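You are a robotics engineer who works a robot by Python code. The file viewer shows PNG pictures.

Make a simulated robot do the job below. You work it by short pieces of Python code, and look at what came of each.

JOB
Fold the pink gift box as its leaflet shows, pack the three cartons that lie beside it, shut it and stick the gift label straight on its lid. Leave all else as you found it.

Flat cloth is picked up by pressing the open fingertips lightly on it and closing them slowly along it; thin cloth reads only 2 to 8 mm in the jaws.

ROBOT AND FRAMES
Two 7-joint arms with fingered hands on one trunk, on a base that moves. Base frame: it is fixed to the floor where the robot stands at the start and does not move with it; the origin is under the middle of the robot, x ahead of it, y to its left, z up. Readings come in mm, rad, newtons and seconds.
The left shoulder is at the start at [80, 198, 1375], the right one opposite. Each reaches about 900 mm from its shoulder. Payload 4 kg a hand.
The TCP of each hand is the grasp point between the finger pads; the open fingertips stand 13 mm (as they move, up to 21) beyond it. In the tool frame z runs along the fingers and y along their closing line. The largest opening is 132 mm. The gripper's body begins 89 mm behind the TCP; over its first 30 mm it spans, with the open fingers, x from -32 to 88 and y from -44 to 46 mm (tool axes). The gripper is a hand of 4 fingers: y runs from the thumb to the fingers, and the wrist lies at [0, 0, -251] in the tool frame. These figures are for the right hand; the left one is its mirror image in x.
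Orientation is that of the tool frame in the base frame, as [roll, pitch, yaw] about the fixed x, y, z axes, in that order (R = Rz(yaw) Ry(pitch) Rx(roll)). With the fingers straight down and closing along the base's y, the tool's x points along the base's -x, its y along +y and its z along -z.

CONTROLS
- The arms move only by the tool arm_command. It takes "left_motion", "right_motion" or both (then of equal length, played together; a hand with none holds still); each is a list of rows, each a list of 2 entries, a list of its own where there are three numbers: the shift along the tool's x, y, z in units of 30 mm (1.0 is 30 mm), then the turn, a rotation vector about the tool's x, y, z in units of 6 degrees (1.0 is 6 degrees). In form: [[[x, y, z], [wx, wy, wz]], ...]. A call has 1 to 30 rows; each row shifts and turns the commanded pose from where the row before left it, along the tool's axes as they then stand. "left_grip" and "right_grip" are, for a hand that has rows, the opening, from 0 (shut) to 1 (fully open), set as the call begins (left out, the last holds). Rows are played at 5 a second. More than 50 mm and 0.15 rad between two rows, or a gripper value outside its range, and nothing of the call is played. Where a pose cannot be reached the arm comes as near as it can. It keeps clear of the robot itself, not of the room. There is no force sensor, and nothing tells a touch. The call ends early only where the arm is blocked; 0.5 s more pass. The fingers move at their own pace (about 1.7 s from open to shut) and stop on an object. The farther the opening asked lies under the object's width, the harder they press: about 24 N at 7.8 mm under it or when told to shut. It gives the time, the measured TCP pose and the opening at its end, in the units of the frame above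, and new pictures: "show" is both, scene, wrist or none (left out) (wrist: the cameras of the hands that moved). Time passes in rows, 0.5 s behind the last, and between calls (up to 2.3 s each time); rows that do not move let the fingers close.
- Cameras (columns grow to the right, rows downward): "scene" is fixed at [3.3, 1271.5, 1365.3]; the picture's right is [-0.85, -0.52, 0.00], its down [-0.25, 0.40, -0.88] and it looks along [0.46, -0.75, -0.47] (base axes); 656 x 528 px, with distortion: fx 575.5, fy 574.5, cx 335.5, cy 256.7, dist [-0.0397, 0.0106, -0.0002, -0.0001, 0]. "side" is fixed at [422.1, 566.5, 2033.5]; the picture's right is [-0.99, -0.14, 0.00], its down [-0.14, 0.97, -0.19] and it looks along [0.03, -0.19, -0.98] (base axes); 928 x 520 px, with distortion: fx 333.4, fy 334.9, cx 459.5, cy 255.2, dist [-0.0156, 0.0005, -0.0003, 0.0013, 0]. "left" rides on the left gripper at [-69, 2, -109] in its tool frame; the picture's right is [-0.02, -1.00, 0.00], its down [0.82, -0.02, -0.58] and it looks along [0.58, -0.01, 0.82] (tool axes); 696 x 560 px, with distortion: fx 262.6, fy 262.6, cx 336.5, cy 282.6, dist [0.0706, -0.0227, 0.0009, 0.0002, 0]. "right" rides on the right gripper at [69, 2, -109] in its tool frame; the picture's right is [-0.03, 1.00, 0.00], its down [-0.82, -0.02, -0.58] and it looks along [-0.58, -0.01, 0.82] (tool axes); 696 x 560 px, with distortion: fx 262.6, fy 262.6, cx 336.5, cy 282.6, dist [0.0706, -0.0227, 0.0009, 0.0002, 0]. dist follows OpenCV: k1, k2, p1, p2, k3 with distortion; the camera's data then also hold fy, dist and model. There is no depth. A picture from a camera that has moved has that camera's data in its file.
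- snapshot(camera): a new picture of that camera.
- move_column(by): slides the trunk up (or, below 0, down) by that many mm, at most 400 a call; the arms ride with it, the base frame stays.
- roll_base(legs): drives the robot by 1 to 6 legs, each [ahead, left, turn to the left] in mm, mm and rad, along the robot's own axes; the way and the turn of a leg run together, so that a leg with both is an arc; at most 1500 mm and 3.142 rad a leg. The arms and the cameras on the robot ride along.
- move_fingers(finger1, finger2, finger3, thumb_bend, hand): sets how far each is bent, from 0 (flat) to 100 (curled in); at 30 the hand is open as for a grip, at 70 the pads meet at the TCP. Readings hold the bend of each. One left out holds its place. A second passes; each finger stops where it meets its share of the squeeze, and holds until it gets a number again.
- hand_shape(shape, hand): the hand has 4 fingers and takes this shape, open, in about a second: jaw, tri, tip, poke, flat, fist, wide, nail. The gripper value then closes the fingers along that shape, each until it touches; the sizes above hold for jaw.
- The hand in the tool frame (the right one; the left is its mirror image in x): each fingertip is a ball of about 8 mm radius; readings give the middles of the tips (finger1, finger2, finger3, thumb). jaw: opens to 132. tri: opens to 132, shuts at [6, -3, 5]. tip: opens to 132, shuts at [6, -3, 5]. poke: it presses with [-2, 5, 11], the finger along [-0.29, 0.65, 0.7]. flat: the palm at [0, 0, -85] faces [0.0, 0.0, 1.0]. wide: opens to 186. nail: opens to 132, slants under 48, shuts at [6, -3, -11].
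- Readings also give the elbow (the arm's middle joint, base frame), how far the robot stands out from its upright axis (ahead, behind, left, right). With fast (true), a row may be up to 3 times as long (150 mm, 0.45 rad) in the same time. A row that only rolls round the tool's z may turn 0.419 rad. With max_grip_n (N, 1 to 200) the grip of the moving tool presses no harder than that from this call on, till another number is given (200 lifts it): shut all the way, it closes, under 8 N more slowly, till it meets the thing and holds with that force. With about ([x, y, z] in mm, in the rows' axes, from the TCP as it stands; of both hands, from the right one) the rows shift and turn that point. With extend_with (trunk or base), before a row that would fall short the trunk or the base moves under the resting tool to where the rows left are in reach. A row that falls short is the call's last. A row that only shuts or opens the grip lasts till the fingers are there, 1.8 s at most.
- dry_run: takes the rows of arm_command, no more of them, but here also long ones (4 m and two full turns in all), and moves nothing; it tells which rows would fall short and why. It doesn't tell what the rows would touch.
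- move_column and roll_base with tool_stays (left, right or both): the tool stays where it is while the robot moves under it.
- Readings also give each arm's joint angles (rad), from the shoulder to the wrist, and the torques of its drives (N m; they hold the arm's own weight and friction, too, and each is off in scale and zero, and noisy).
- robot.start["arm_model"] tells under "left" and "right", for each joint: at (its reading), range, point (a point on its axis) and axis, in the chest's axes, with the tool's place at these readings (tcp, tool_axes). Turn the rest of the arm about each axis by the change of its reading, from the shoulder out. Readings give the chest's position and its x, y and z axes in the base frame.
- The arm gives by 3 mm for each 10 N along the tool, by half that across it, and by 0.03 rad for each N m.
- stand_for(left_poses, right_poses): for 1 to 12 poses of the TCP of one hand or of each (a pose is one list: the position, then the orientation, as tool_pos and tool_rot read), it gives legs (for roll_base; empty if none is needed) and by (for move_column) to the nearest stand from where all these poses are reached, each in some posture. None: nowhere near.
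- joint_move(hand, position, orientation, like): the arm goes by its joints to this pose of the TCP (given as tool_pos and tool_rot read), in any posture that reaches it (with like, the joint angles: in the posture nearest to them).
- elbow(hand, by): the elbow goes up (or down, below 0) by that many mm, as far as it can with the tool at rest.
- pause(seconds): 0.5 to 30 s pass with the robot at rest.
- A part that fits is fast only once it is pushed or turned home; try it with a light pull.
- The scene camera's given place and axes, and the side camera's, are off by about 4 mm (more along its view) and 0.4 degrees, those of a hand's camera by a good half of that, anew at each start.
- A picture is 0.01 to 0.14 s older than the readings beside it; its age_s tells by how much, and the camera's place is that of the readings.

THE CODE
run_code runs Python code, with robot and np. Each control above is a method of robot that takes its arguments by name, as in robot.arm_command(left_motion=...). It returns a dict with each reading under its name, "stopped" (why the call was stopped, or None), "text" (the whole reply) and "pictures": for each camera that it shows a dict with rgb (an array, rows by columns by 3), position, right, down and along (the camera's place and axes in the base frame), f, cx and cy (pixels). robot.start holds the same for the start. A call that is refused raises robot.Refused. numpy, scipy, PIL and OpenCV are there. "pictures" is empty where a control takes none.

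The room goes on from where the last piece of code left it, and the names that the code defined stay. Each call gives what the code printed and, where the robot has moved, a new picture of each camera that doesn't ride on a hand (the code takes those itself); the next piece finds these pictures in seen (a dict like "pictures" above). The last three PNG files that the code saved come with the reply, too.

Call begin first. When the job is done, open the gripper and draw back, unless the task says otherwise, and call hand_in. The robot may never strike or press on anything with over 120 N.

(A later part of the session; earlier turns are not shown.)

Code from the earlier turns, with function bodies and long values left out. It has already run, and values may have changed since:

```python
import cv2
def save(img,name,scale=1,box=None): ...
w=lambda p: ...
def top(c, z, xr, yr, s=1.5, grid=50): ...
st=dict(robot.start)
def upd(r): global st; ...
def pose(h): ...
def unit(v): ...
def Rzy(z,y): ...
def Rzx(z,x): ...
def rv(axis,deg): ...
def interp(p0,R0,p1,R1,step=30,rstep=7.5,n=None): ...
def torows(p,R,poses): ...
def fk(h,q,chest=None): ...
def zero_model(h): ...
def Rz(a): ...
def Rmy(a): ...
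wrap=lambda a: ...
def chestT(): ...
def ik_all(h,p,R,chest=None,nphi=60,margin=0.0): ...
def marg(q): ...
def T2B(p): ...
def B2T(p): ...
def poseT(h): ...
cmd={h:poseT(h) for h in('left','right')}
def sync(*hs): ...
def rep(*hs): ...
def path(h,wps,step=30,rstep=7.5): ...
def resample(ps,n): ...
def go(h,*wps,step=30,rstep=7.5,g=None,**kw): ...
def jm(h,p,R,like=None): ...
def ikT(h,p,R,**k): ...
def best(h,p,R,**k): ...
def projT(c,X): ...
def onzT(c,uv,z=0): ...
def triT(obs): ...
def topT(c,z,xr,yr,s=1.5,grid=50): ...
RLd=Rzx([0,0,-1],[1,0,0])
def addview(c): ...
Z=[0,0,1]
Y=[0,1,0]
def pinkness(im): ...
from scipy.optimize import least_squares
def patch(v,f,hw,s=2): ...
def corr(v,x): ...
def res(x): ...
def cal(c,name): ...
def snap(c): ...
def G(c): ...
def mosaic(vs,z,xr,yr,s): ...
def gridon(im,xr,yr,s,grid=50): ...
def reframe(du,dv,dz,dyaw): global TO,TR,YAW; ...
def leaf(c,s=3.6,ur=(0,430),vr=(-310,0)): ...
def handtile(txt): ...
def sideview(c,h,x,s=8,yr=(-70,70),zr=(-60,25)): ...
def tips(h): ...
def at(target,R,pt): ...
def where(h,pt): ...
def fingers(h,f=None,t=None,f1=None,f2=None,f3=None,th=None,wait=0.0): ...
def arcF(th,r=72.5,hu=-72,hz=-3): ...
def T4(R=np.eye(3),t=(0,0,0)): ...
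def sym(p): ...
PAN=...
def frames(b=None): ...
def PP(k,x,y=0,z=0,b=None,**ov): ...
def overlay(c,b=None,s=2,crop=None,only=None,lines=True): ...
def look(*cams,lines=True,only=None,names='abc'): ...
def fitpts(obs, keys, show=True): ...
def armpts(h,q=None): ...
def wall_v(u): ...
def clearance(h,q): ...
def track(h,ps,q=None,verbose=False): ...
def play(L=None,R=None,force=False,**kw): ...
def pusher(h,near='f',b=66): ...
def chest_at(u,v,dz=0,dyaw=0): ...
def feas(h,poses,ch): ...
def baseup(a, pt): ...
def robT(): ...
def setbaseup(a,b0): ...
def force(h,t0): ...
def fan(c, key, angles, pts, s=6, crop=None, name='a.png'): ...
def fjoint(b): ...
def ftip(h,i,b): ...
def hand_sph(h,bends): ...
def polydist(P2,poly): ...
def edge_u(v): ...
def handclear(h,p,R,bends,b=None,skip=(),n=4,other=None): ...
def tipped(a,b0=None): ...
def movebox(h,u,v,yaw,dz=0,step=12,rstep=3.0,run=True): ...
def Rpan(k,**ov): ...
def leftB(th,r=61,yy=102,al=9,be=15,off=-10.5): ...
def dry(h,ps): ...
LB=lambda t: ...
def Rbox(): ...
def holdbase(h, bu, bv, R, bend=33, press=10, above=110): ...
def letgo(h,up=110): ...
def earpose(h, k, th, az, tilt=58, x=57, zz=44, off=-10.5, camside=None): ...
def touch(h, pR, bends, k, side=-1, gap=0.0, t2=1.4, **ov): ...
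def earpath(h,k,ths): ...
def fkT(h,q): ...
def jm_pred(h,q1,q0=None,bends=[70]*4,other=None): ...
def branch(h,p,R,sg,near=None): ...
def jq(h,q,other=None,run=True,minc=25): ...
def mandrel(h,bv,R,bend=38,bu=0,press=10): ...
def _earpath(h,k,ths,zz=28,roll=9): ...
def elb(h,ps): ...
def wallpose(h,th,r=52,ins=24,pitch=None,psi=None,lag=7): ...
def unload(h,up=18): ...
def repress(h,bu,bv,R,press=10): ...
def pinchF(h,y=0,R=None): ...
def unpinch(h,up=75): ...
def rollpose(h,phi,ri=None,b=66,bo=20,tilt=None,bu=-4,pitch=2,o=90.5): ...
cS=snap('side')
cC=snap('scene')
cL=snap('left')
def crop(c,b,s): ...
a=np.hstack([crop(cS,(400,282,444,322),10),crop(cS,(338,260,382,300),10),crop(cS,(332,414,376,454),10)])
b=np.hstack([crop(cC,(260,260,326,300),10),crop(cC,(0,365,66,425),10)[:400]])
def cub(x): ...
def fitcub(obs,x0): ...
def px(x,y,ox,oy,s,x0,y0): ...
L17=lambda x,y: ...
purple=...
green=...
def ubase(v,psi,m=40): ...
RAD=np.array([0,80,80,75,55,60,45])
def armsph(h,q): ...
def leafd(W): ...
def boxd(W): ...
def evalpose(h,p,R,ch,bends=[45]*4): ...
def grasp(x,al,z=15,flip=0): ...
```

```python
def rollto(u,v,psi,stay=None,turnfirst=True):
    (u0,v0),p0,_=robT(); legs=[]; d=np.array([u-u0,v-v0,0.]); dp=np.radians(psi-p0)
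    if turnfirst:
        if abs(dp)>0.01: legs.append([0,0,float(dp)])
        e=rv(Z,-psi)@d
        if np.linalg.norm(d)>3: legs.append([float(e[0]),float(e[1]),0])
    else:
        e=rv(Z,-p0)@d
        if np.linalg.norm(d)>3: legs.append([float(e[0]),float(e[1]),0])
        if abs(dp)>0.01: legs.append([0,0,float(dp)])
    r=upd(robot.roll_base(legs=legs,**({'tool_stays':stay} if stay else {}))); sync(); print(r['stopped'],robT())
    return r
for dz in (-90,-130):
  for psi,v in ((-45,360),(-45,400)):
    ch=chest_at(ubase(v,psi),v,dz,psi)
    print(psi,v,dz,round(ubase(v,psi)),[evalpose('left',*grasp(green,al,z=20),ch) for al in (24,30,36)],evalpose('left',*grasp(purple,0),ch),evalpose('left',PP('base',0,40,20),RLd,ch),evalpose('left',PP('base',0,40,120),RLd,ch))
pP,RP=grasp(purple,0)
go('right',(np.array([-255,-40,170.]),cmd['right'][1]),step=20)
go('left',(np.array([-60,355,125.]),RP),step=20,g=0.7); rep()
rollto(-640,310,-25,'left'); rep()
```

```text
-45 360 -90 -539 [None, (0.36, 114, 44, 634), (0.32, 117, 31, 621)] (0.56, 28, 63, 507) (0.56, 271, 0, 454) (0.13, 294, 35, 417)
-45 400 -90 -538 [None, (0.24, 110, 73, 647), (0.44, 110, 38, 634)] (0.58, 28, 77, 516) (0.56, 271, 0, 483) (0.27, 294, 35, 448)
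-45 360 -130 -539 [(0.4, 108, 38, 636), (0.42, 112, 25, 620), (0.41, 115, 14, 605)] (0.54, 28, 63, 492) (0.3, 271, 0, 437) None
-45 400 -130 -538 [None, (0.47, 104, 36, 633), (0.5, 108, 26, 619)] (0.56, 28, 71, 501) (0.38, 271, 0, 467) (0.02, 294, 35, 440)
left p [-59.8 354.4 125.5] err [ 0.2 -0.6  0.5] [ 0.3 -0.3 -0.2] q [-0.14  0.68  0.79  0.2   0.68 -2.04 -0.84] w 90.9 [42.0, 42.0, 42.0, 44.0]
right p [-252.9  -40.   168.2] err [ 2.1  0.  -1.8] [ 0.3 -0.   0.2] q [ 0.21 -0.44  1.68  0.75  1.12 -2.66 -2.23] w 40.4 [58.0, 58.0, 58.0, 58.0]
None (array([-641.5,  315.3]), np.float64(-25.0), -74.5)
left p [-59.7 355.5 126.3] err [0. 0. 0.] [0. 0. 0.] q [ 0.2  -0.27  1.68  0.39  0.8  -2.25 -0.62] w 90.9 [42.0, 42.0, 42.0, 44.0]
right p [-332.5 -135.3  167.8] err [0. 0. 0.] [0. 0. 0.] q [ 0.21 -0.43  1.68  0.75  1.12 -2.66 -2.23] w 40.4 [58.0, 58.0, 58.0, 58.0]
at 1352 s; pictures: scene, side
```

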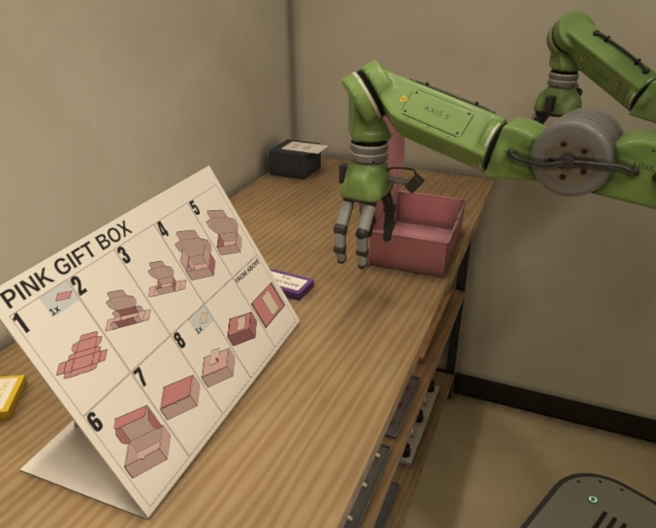

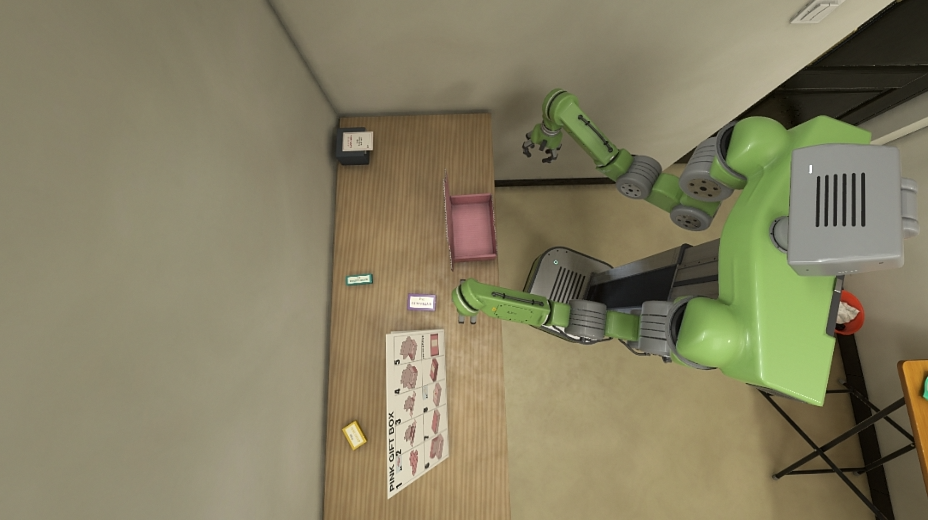

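```python
go('left',(np.array([0,348,115.]),RP),step=20)
rollto(-595,300,-25,'left')
go('left',(pP+[0,0,60],RP),step=20); rep()
def showcub(c,xs,name='a.png',s=1.7,crop=None):
    im=overlay(c,s=s,crop=crop,lines=False); o=np.array(crop[:2] if crop else (0,0))
    for x in xs:
        C=cub(x)
        for a in C:
            for b in C:
                if sum(i!=j for i,j in zip(a,b))==1:
                    for q in (projT(c,np.linspace(C[a],C[b],12))-o+.5)*s-.5:
                        if abs(q).max()<5000: cv2.circle(im,(int(round(q[0])),int(round(q[1]))),1,(0,255,0),-1)
    if name: save(im,name)
    return im
showcub(snap('left'),[purple,green]);
```

```text
None (array([-596.8,  296.4]), np.float64(-24.9), -75.70000000000005)
left p [105.1 340.1  73.4] err [ 1.2 -0.6 -1.6] [ 0.1 -0.1  0.1] q [ 0.25  0.44  0.96  0.21  0.64 -1.96 -0.83] w 90.9 [42.0, 42.0, 42.0, 44.0]
right p [-288.6 -150.5  169. ] err [-0.7  0.7  0.6] [-0.1  0.  -0. ] q [ 0.21 -0.44  1.68  0.75  1.12 -2.66 -2.23] w 40.4 [58.0, 58.0, 58.0, 58.0]
at 1358 s; pictures: scene, side, a.png
```

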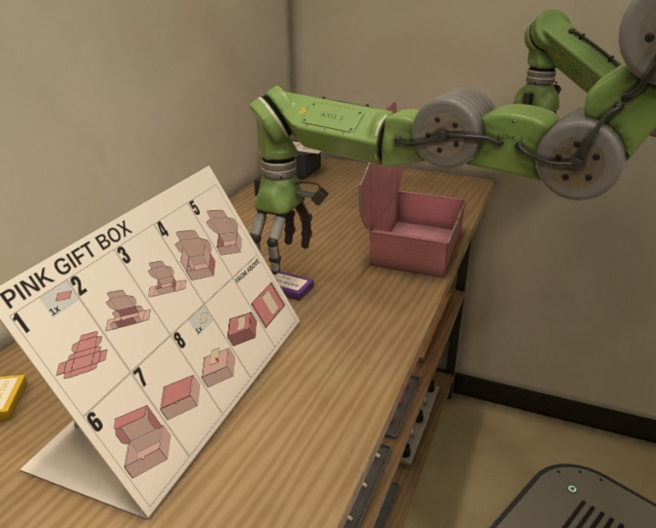

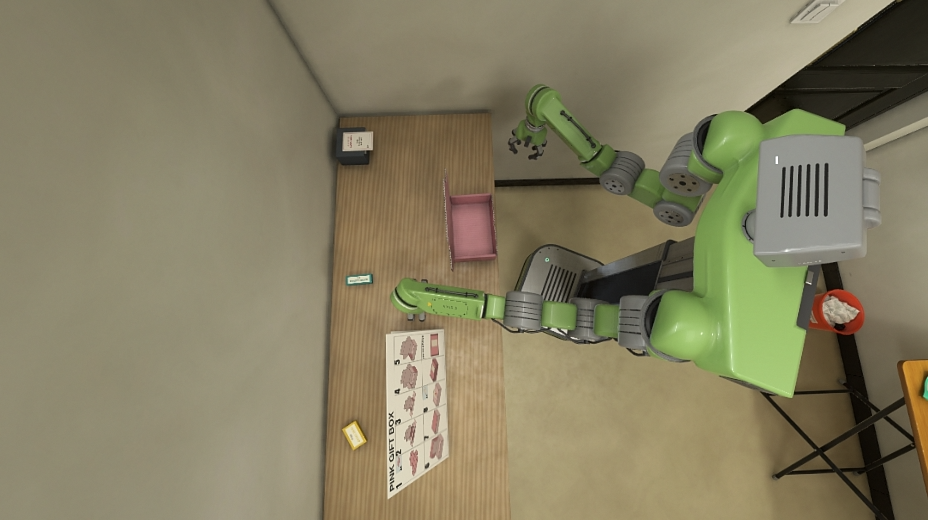

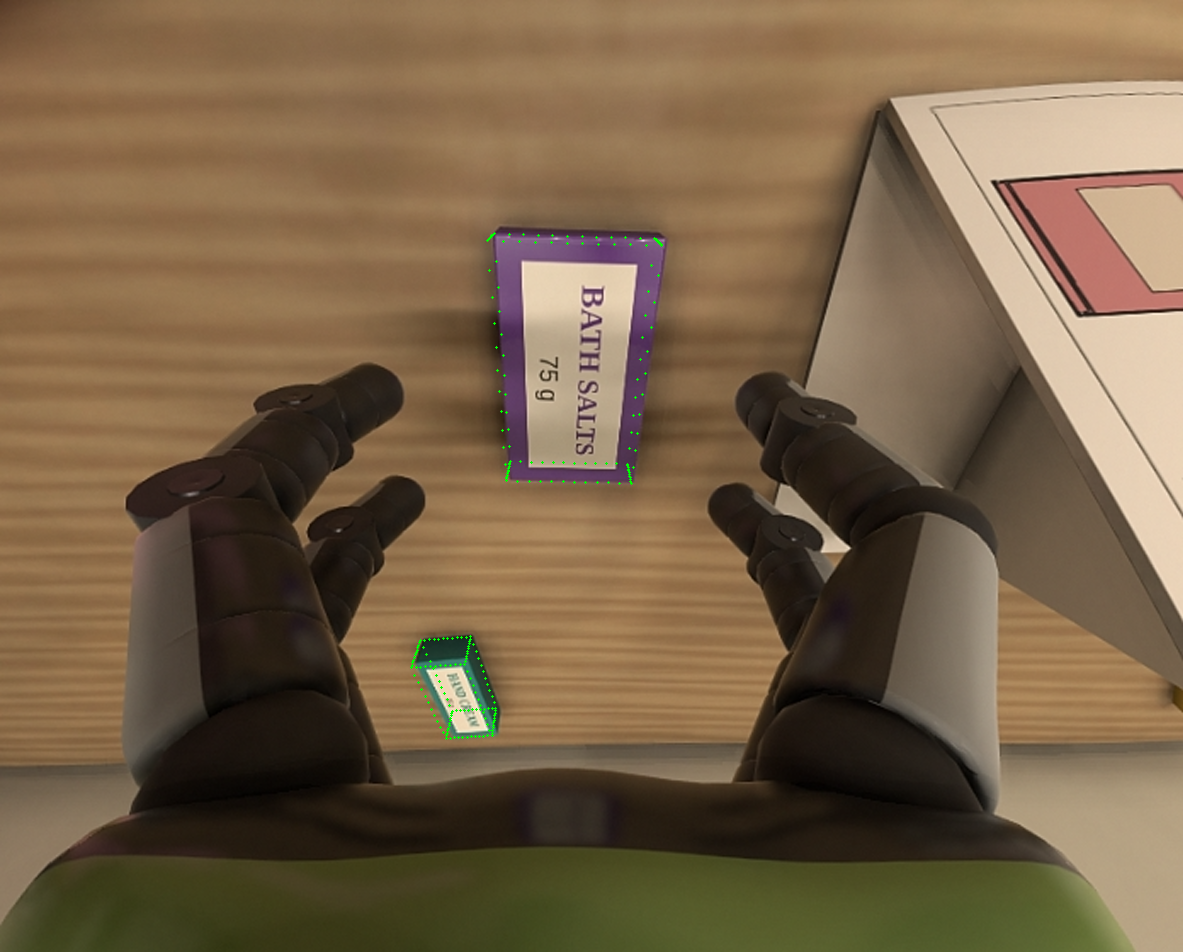

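```python
pg=np.array([102.8,342.3,13.5])
go('left',(pg+[0,0,15],RP),step=15); go('left',(pg,RP),step=4); rep('left')
play(L=[cmd['left']]*6,lg=0,max_grip_n=14); rep('left'); print(st['left_fingertips'])
go('left',(pg+[0,0,25],RP),step=5); rep('left')
save(snap('left')['rgb'],'a.png',1.5); save(crop(snap('scene'),(230,200,370,320),6),'b.png')
```

```text
left p [102.9 341.4  12.5] err [ 0.1 -0.9 -1. ] [ 0.1 -0.1  0.1] q [ 0.25  0.47  0.78  0.24  0.56 -1.79 -0.92] w 90.9 [42.0, 42.0, 42.0, 44.0]
left p [102.9 341.4  12.4] err [ 0.1 -0.9 -1.1] [ 0.1 -0.1  0.1] q [ 0.25  0.47  0.78  0.24  0.55 -1.78 -0.92] w 52.5 [55.0, 55.0, 54.0, 54.0]
[[-18.0, 34.2, 5.7], [18.0, 33.8, 4.5], [17.7, -33.4, 5.0], [-18.3, -35.1, 5.3]]
left p [102.4 341.6  37.3] err [-0.4 -0.7 -1.2] [ 0.1 -0.1  0.1] q [ 0.25  0.43  0.87  0.23  0.59 -1.86 -0.89] w 52.5 [55.0, 55.0, 54.0, 54.0]
at 1365 s; pictures: scene, side, a.png, b.png
```

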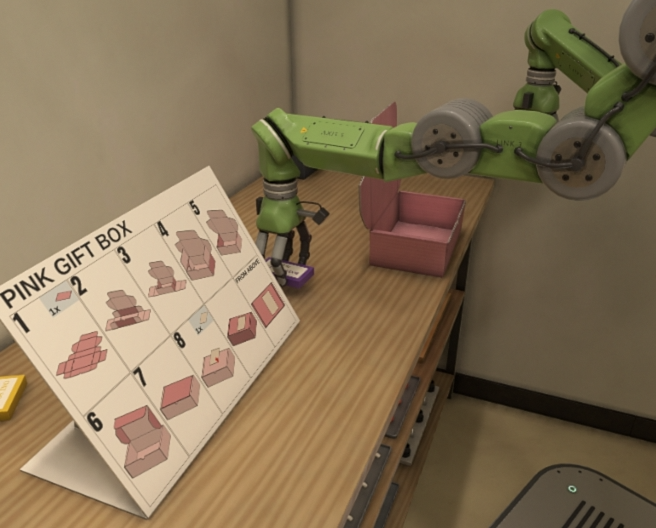

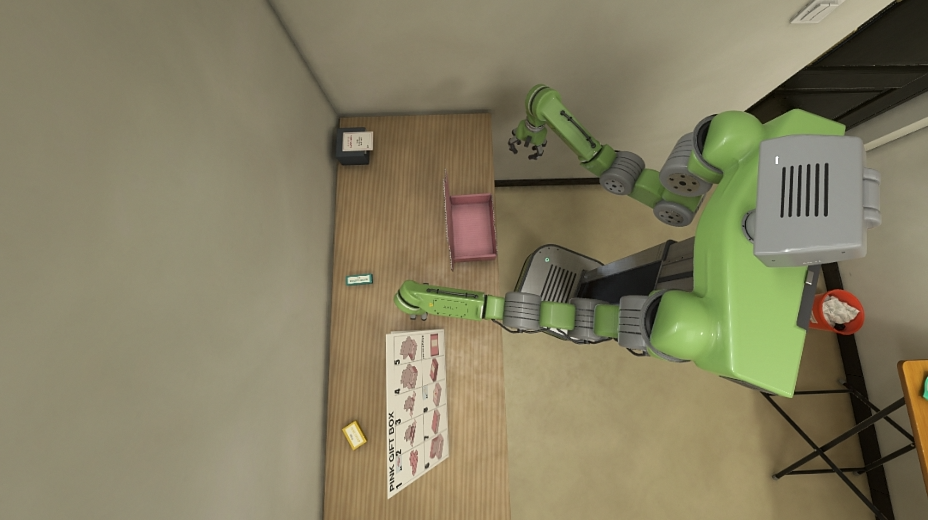

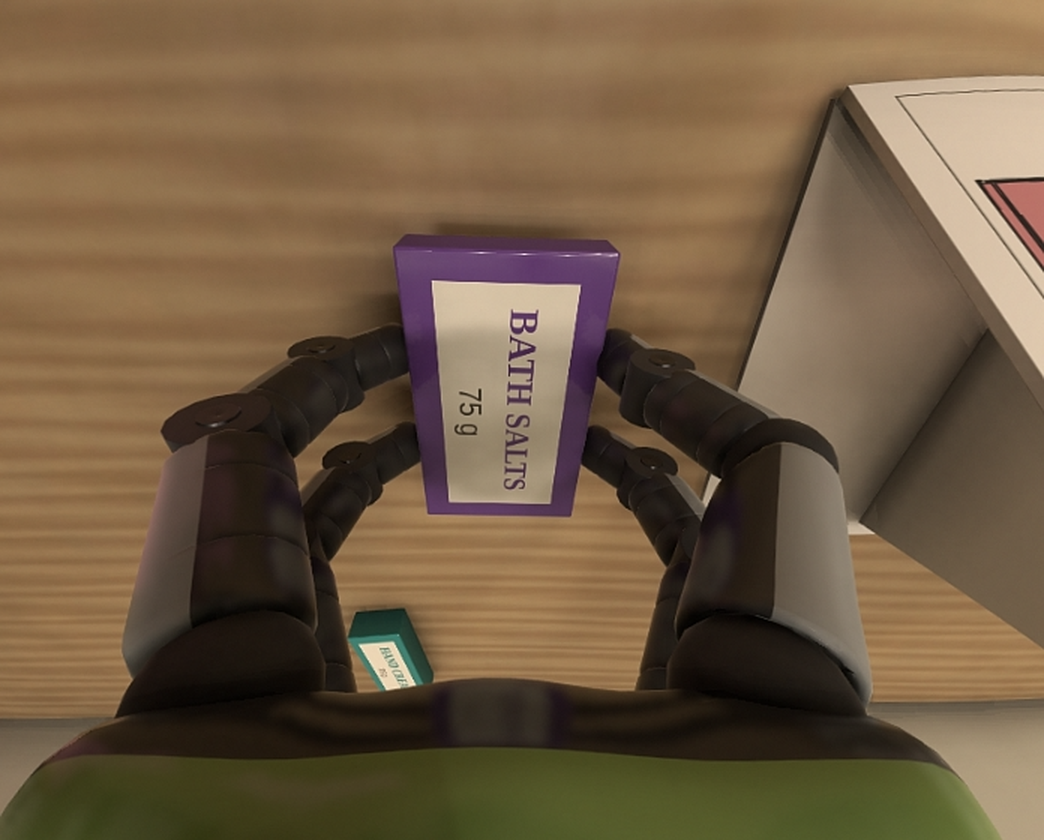

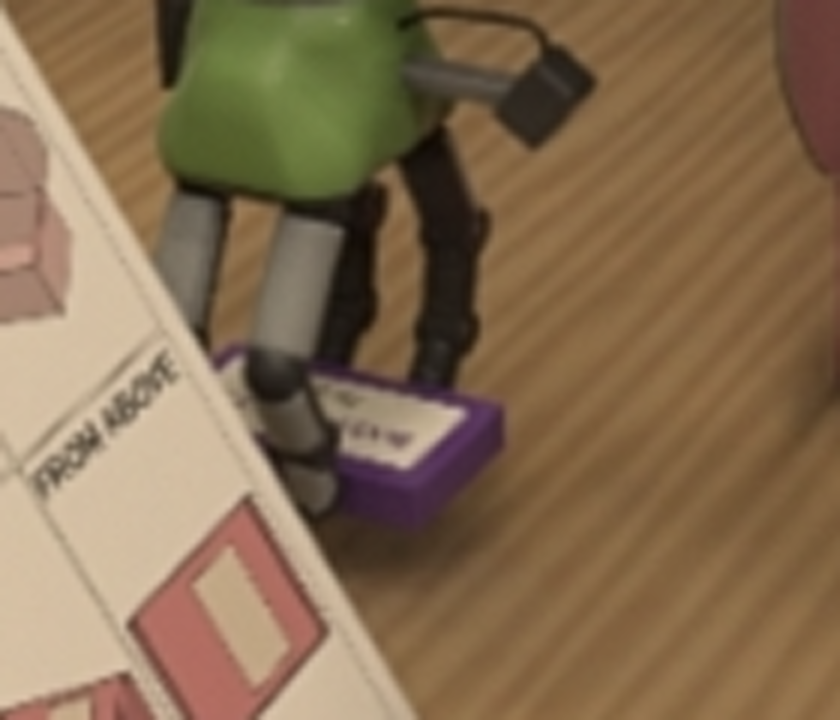

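```python
Rd=Rbox()@RLd
pt=PP('base',8,-42,0)
ps=path('left',[(np.array([80,341,100.]),RP),(np.array([-105,330,112.]),Rd),(PP('base',-7,-42,112),Rd),(pt+[0,0,95],Rd),(pt+[0,0,35],Rd)],22,7)
print([handclear('left',*x,[54]*4,n=1,other=(*poseT('right'),[58]*4))[0] for x in ps]); print(np.array(elb('left',ps)))
play(L=ps); rep('left')
go('left',(pt+[0,0,16.5],Rd),step=4); rep('left')
look('left','side')
```

```text
[(48, 'table', 'tip0'), (68, 'table', 'tip0'), (69, 'dL', 'f0l1'), (50, 'dL', 'f0l1'), (33, 'dL', 'f0l1'), (19, 'dL', 'f0l1'), (16, 'dL', 'f0l1'), (14, 'dL', 'f1l1'), (14, 'dL', 'f1l1'), (27, 'dL', 'f1l1'), (44, 'dL', 'f1l1'), (63, 'dL', 'f1l1'), (60, 'dL', 'f1l1'), (51, 'oL', 'f0l2'), (36, 'oL', 'tip0'), (24, 'sL', 'tip0'), (22, 'sL', 'tip0'), (29, 'iL', 'tip1'), (28, 'oL', 'tip3'), (22, 'sL', 'tip3'), (25, 'sL', 'tip2'), (38, 'iL', 'tip3'), (41, 'lid', 'brk'), (41, 'lid', 'brk'), (41, 'lid', 'brk'), (36, 'iR', 'tip1'), (31, 'iR', 'f1l2'), (25, 'iR', 'f1l2'), (13, 'iR', 'f1l2'), (6, 'iR', 'f1l1'), (2, 'iR', 'f1l1')]
[ 0.38  0.33  0.29  0.17  0.05 -0.07 -0.19 -0.31 -0.4  -0.52 -0.57 -0.68 -0.64 -0.59 -0.54 -0.48 -0.42 -0.36 -0.29 -0.21 -0.13 -0.05  0.03  0.12
  0.22  0.32  0.38  0.44  0.39  0.36  0.35]
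left p [-89.6  43.2  33.5] err [ 0.4  0.2 -1.5] [ 0.1 -0.1 -0.2] q [-0.42  0.31  0.95  0.31  0.61 -1.91 -0.1 ] w 52.5 [55.0, 55.0, 54.0, 54.0]
left p [-88.3  41.7  15.2] err [ 1.7 -1.3 -1.3] [ 0.1 -0.2 -0.2] q [-0.42  0.33  0.89  0.31  0.58 -1.85 -0.13] w 52.5 [55.0, 55.0, 54.0, 54.0]
at 1375 s; pictures: scene, side, a.png, b.png
```

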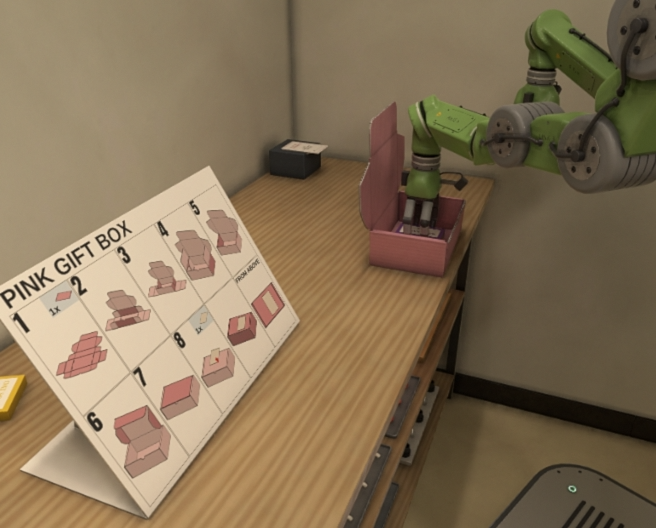

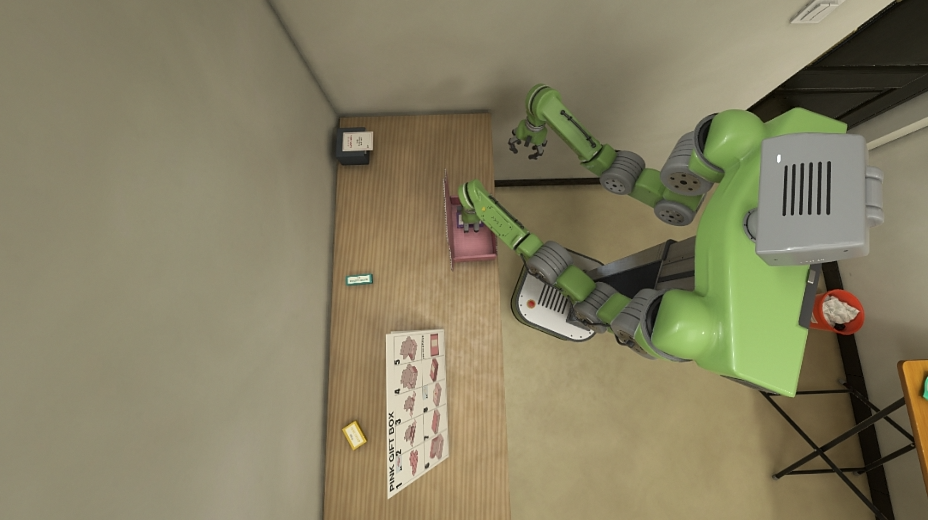

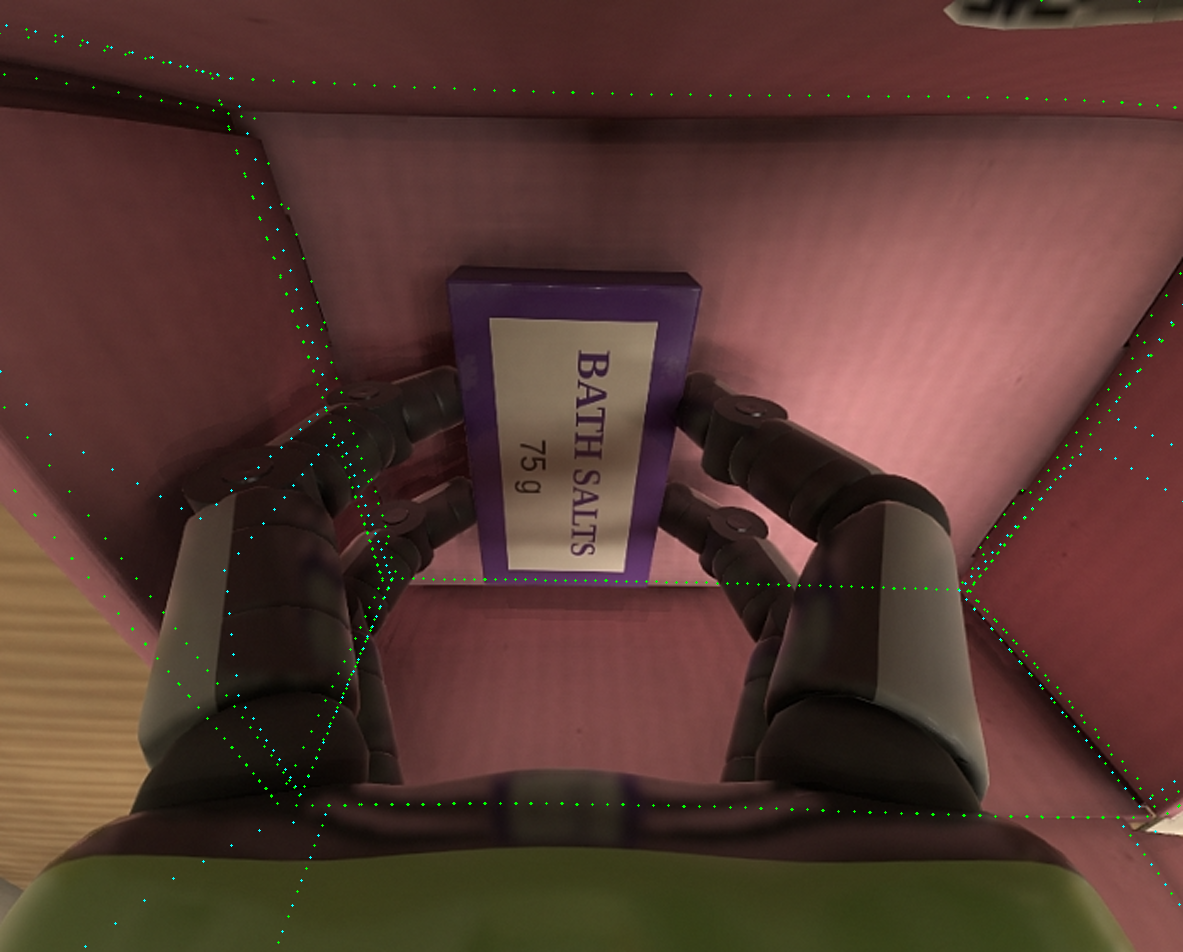

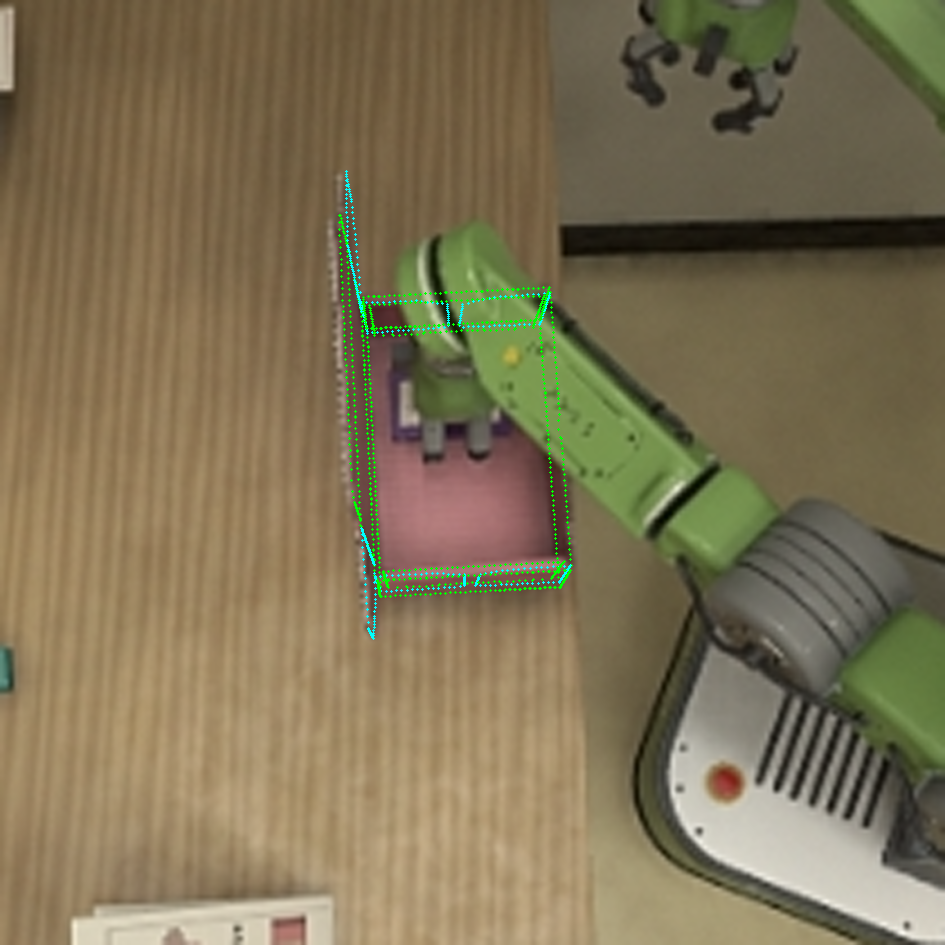

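```python
fingers('left',53.5,46,wait=0.5); rep('left')
go('left',(pt+[0,1,40],Rd),step=5); go('left',(pt+[-10,5,112],Rd),step=15)
look('left',names='a')
```

```text
left p [-88.2  41.6  15.1] err [ 1.8 -1.4 -1.4] [ 0.1 -0.2 -0.2] q [-0.42  0.33  0.88  0.31  0.58 -1.85 -0.13] w 68.0 [54.0, 53.0, 46.0, 47.0]
at 1379 s; pictures: scene, side, a.png
```

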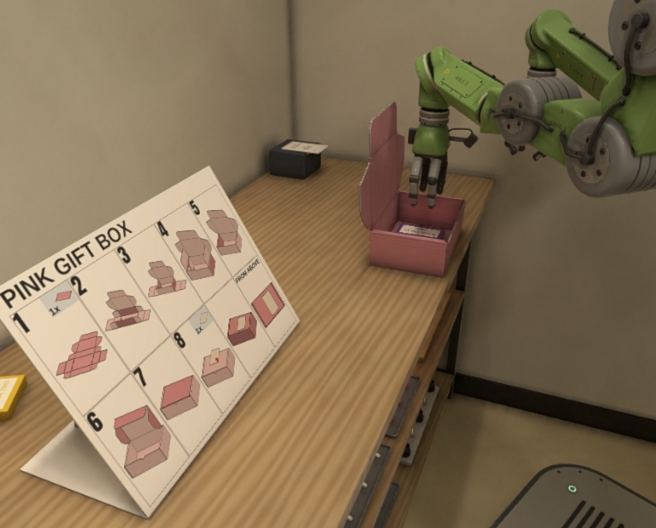

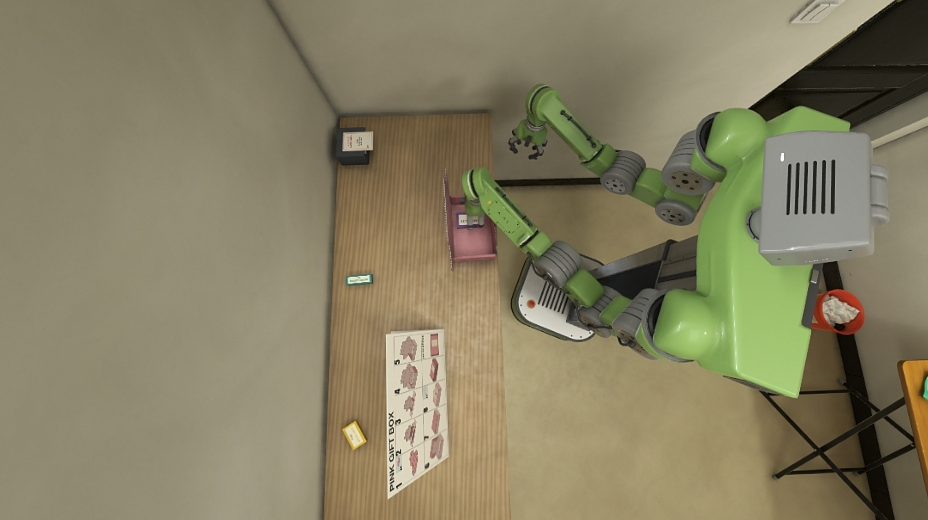

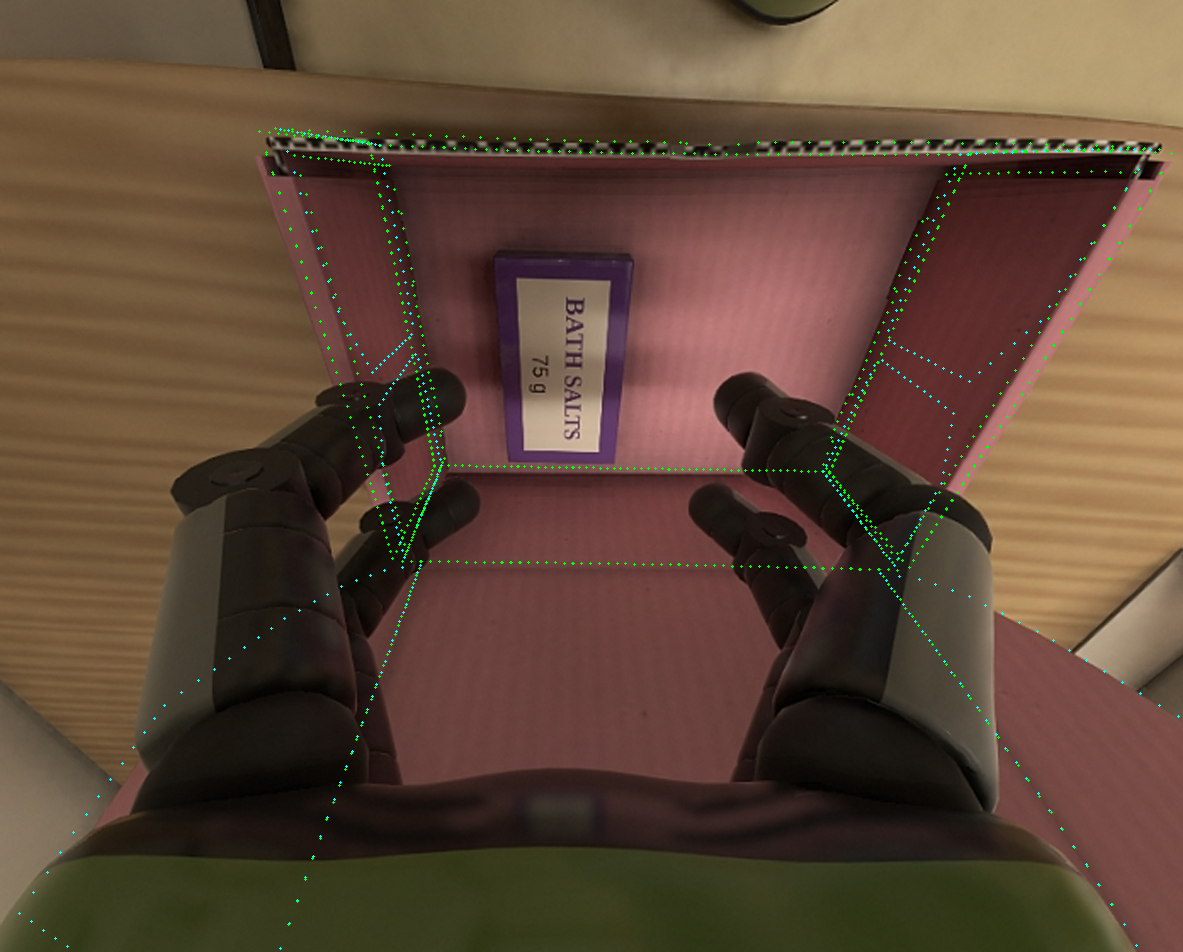

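```python
def grasp2(x,al,zt=7.5,flip=0):
    R=rv(Z,x[2]+flip)@rv(Y,-al)@RLd; return at([x[0],x[1],zt],R,[-18,0,5])
pG,RG=grasp2(green,30)
ps=path('left',[(PP('base',-10,120,118),Rd),(np.array([-95,345,115.]),Rd),(np.array([40,355,100.]),Rd),(np.array([130,335,80.]),rv(Y,-10)@RLd)],25,7)
print([handclear('left',*x,[50]*4,n=1,other=(*poseT('right'),[58]*4))[0] for x in ps]); print(np.array(elb('left',ps)))
play(L=ps,lg=0.5,max_grip_n=14)
rollto(-545,395,-45,'left'); rep()
r=upd(robot.move_column(by=-130-robT()[2],tool_stays='left')); sync(); print(r['stopped'],robT())
ps=path('left',[(np.array([240,295,75.]),rv(Y,-22)@RLd),(pG+[-12,0,45],RG)],20,7)
print([evalpose('left',*x,chestT()) for x in ps]); print(evalpose('left',pG,RG,chestT()),dry('left',ps+[(pG+[0,0,20],RG),(pG,RG)]))
```

```text
[(37, 'tuck', 'brk'), (39, 'lid', 'brk'), (40, 'lid', 'brk'), (29, 'iL', 'tip2'), (26, 'sL', 'tip3'), (33, 'sL', 'tip3'), (39, 'iL', 'tip1'), (28, 'sL', 'tip0'), (28, 'sL', 'tip0'), (39, 'oL', 'tip0'), (54, 'dL', 'f1l1'), (53, 'dL', 'f1l1'), (58, 'dL', 'f1l1'), (40, 'dL', 'f1l1'), (27, 'dL', 'f1l1'), (25, 'dL', 'f1l1'), (27, 'dL', 'f0l1'), (31, 'dL', 'f0l1'), (45, 'dL', 'f0l1'), (58, 'dL', 'f0l1'), (71, 'dL', 'cam'), (71, 'dL', 'cam'), (66, 'table', 'tip0')]
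[ 0.13  0.03 -0.07 -0.17 -0.27 -0.33 -0.42 -0.49 -0.48 -0.53 -0.58 -0.61 -0.64 -0.51 -0.39 -0.26 -0.13 -0.    0.14  0.23  0.33  0.47  0.46]
None (array([-540.4,  394.8]), np.float64(-45.2), -74.0)
left p [129.9 332.2  78. ] err [0. 0. 0.] [0. 0. 0.] q [ 0.46 -0.08  1.14  0.78  0.64 -2.06 -0.56] w 65.5 [50.0, 50.0, 50.0, 50.0]
right p [-407.6 -130.   167.7] err [0. 0. 0.] [0. 0. 0.] q [ 0.21 -0.43  1.68  0.75  1.11 -2.64 -2.24] w 40.4 [58.0, 58.0, 58.0, 58.0]
None (array([-540.4,  394.8]), np.float64(-45.2), -122.5)
[(0.53, 45, 81, 483), (0.62, 51, 78, 494), (0.73, 57, 71, 506), (0.83, 63, 65, 518), (0.87, 69, 59, 530), (0.92, 76, 55, 542), (0.75, 86, 50, 555), (0.67, 98, 56, 568), (0.75, 101, 48, 581), (0.61, 103, 41, 594), (0.51, 108, 52, 608), (0.54, 111, 46, 621)]
every row is in reach
(0.32, 106, 56, 645) True
at 1393 s; pictures: scene, side
```

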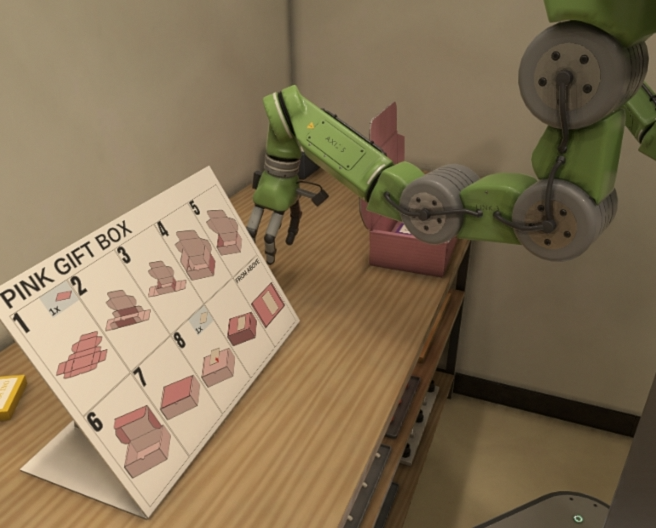

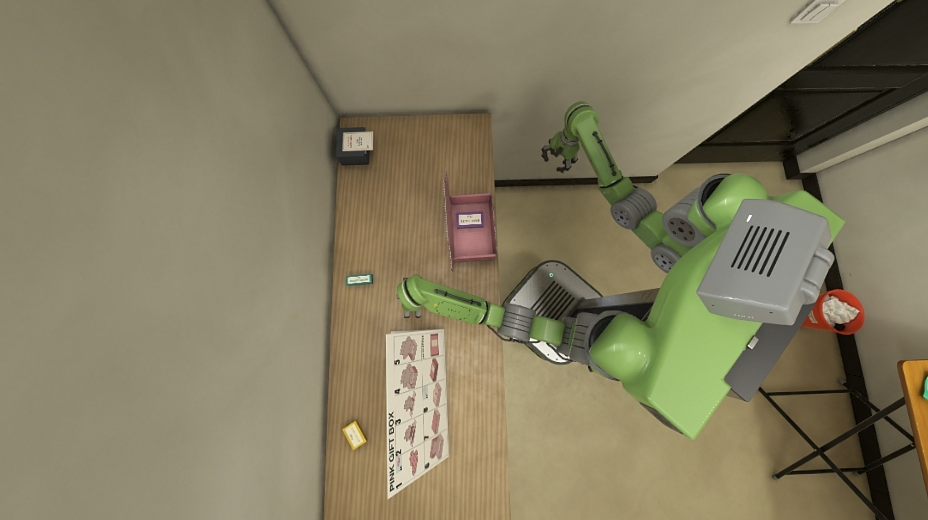

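```python
pG,RG=grasp2(green,34)
ps=path('left',[(np.array([240,295,75.]),rv(Y,-24)@RLd),(pG+[-8,0,40],RG)],20,7)
play(L=ps); rep('left')
showcub(snap('left'),[green]);
```

```text
left p [333.9 245.2  61.5] err [-1.  -0.5 -0.2] [ 0.1 -0.   0. ] q [ 0.37  0.72  0.43  0.5   0.1  -1.31 -0.71] w 65.5 [50.0, 50.0, 50.0, 50.0]
at 1396 s; pictures: scene, side, a.png
```

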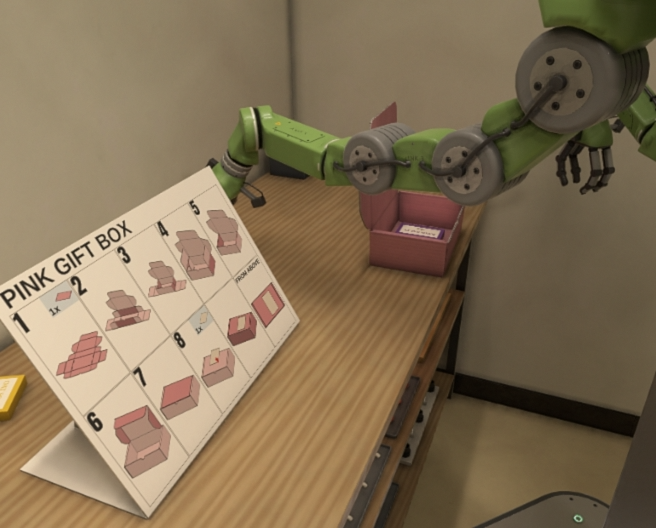

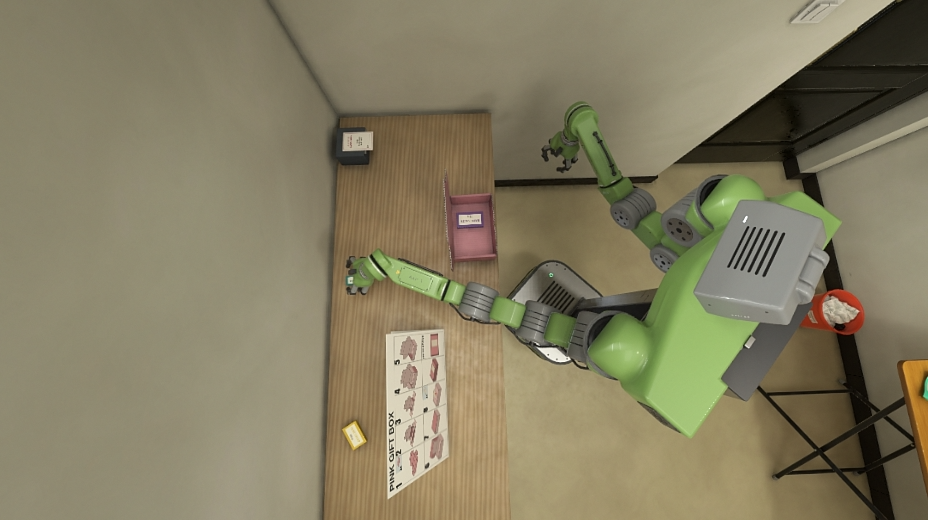

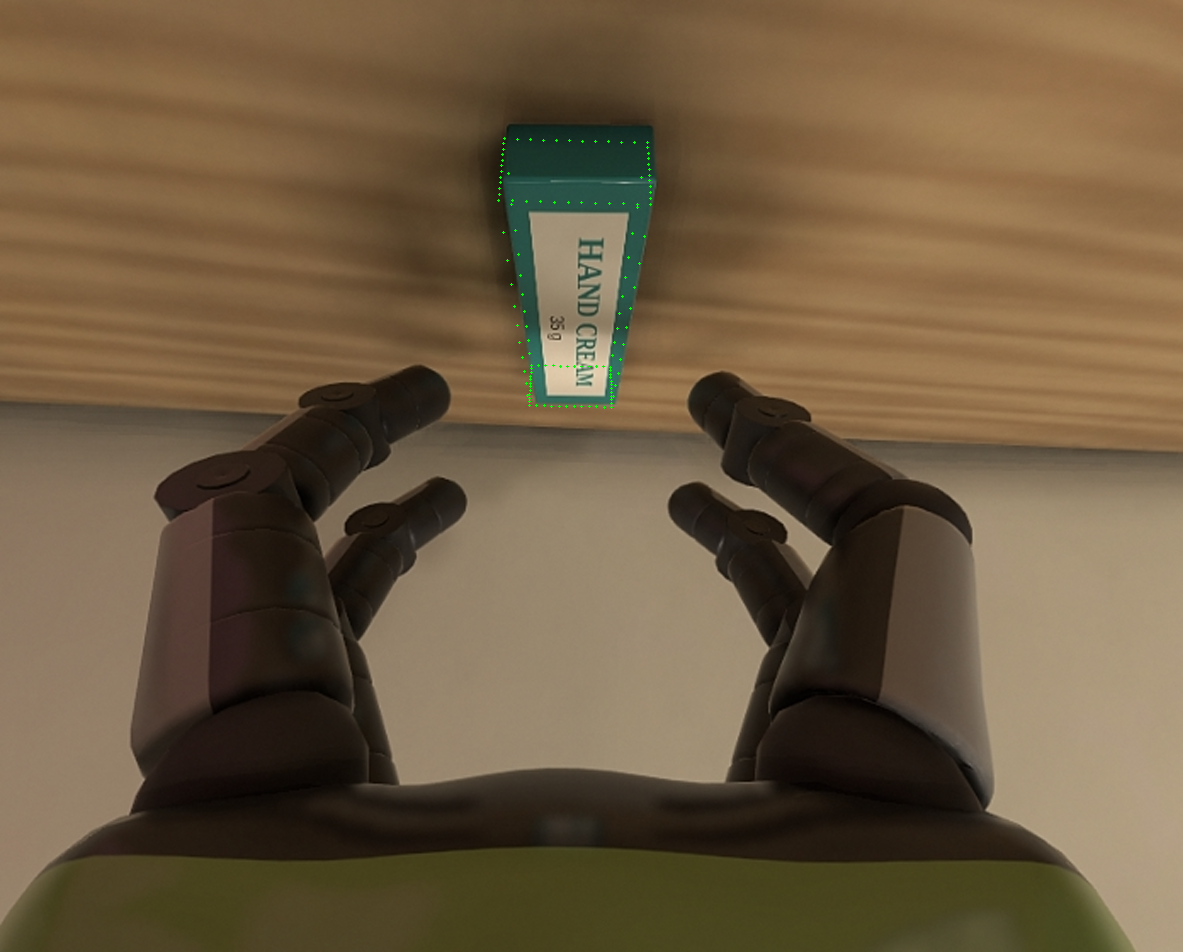

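```python
green[:2]=[328,246.8]; green[5]=19
pG,RG=grasp2(green,34,zt=9)
go('left',(pG+[0,0,14],RG),step=10); go('left',(pG,RG),step=4); rep('left')
fingers('left',f1=70,th=70,wait=1.0); rep('left'); print(st['left_fingertips'])
go('left',(pG+[0,0,8],RG),step=3); rep('left')
showcub(snap('left'),[green]);
```

```text
left p [339.6 250.2  23.8] err [-0.5  3.1  0.6] [ 0.1 -0.  -0.1] q [ 0.38  0.81  0.28  0.43  0.03 -1.16 -0.73] w 65.5 [50.0, 50.0, 50.0, 50.0]
left p [339.8 249.2  26.4] err [-0.3  2.1  3.2] [-0.2 -0.2 -0.1] q [ 0.38  0.81  0.29  0.43  0.04 -1.16 -0.73] w 30.0 [51.0, 50.0, 50.0, 70.0]
[[-18.2, 39.1, 9.7], [18.6, 40.1, 5.0], [17.4, -40.9, 5.0], [-17.4, -5.6, 4.8]]
left p [339.8 248.   31.1] err [-0.3  0.9 -0.1] [ 0.1 -0.1  0. ] q [ 0.38  0.8   0.31  0.44  0.05 -1.19 -0.73] w 30.2 [50.0, 50.0, 50.0, 70.0]
at 1402 s; pictures: scene, side, a.png
```

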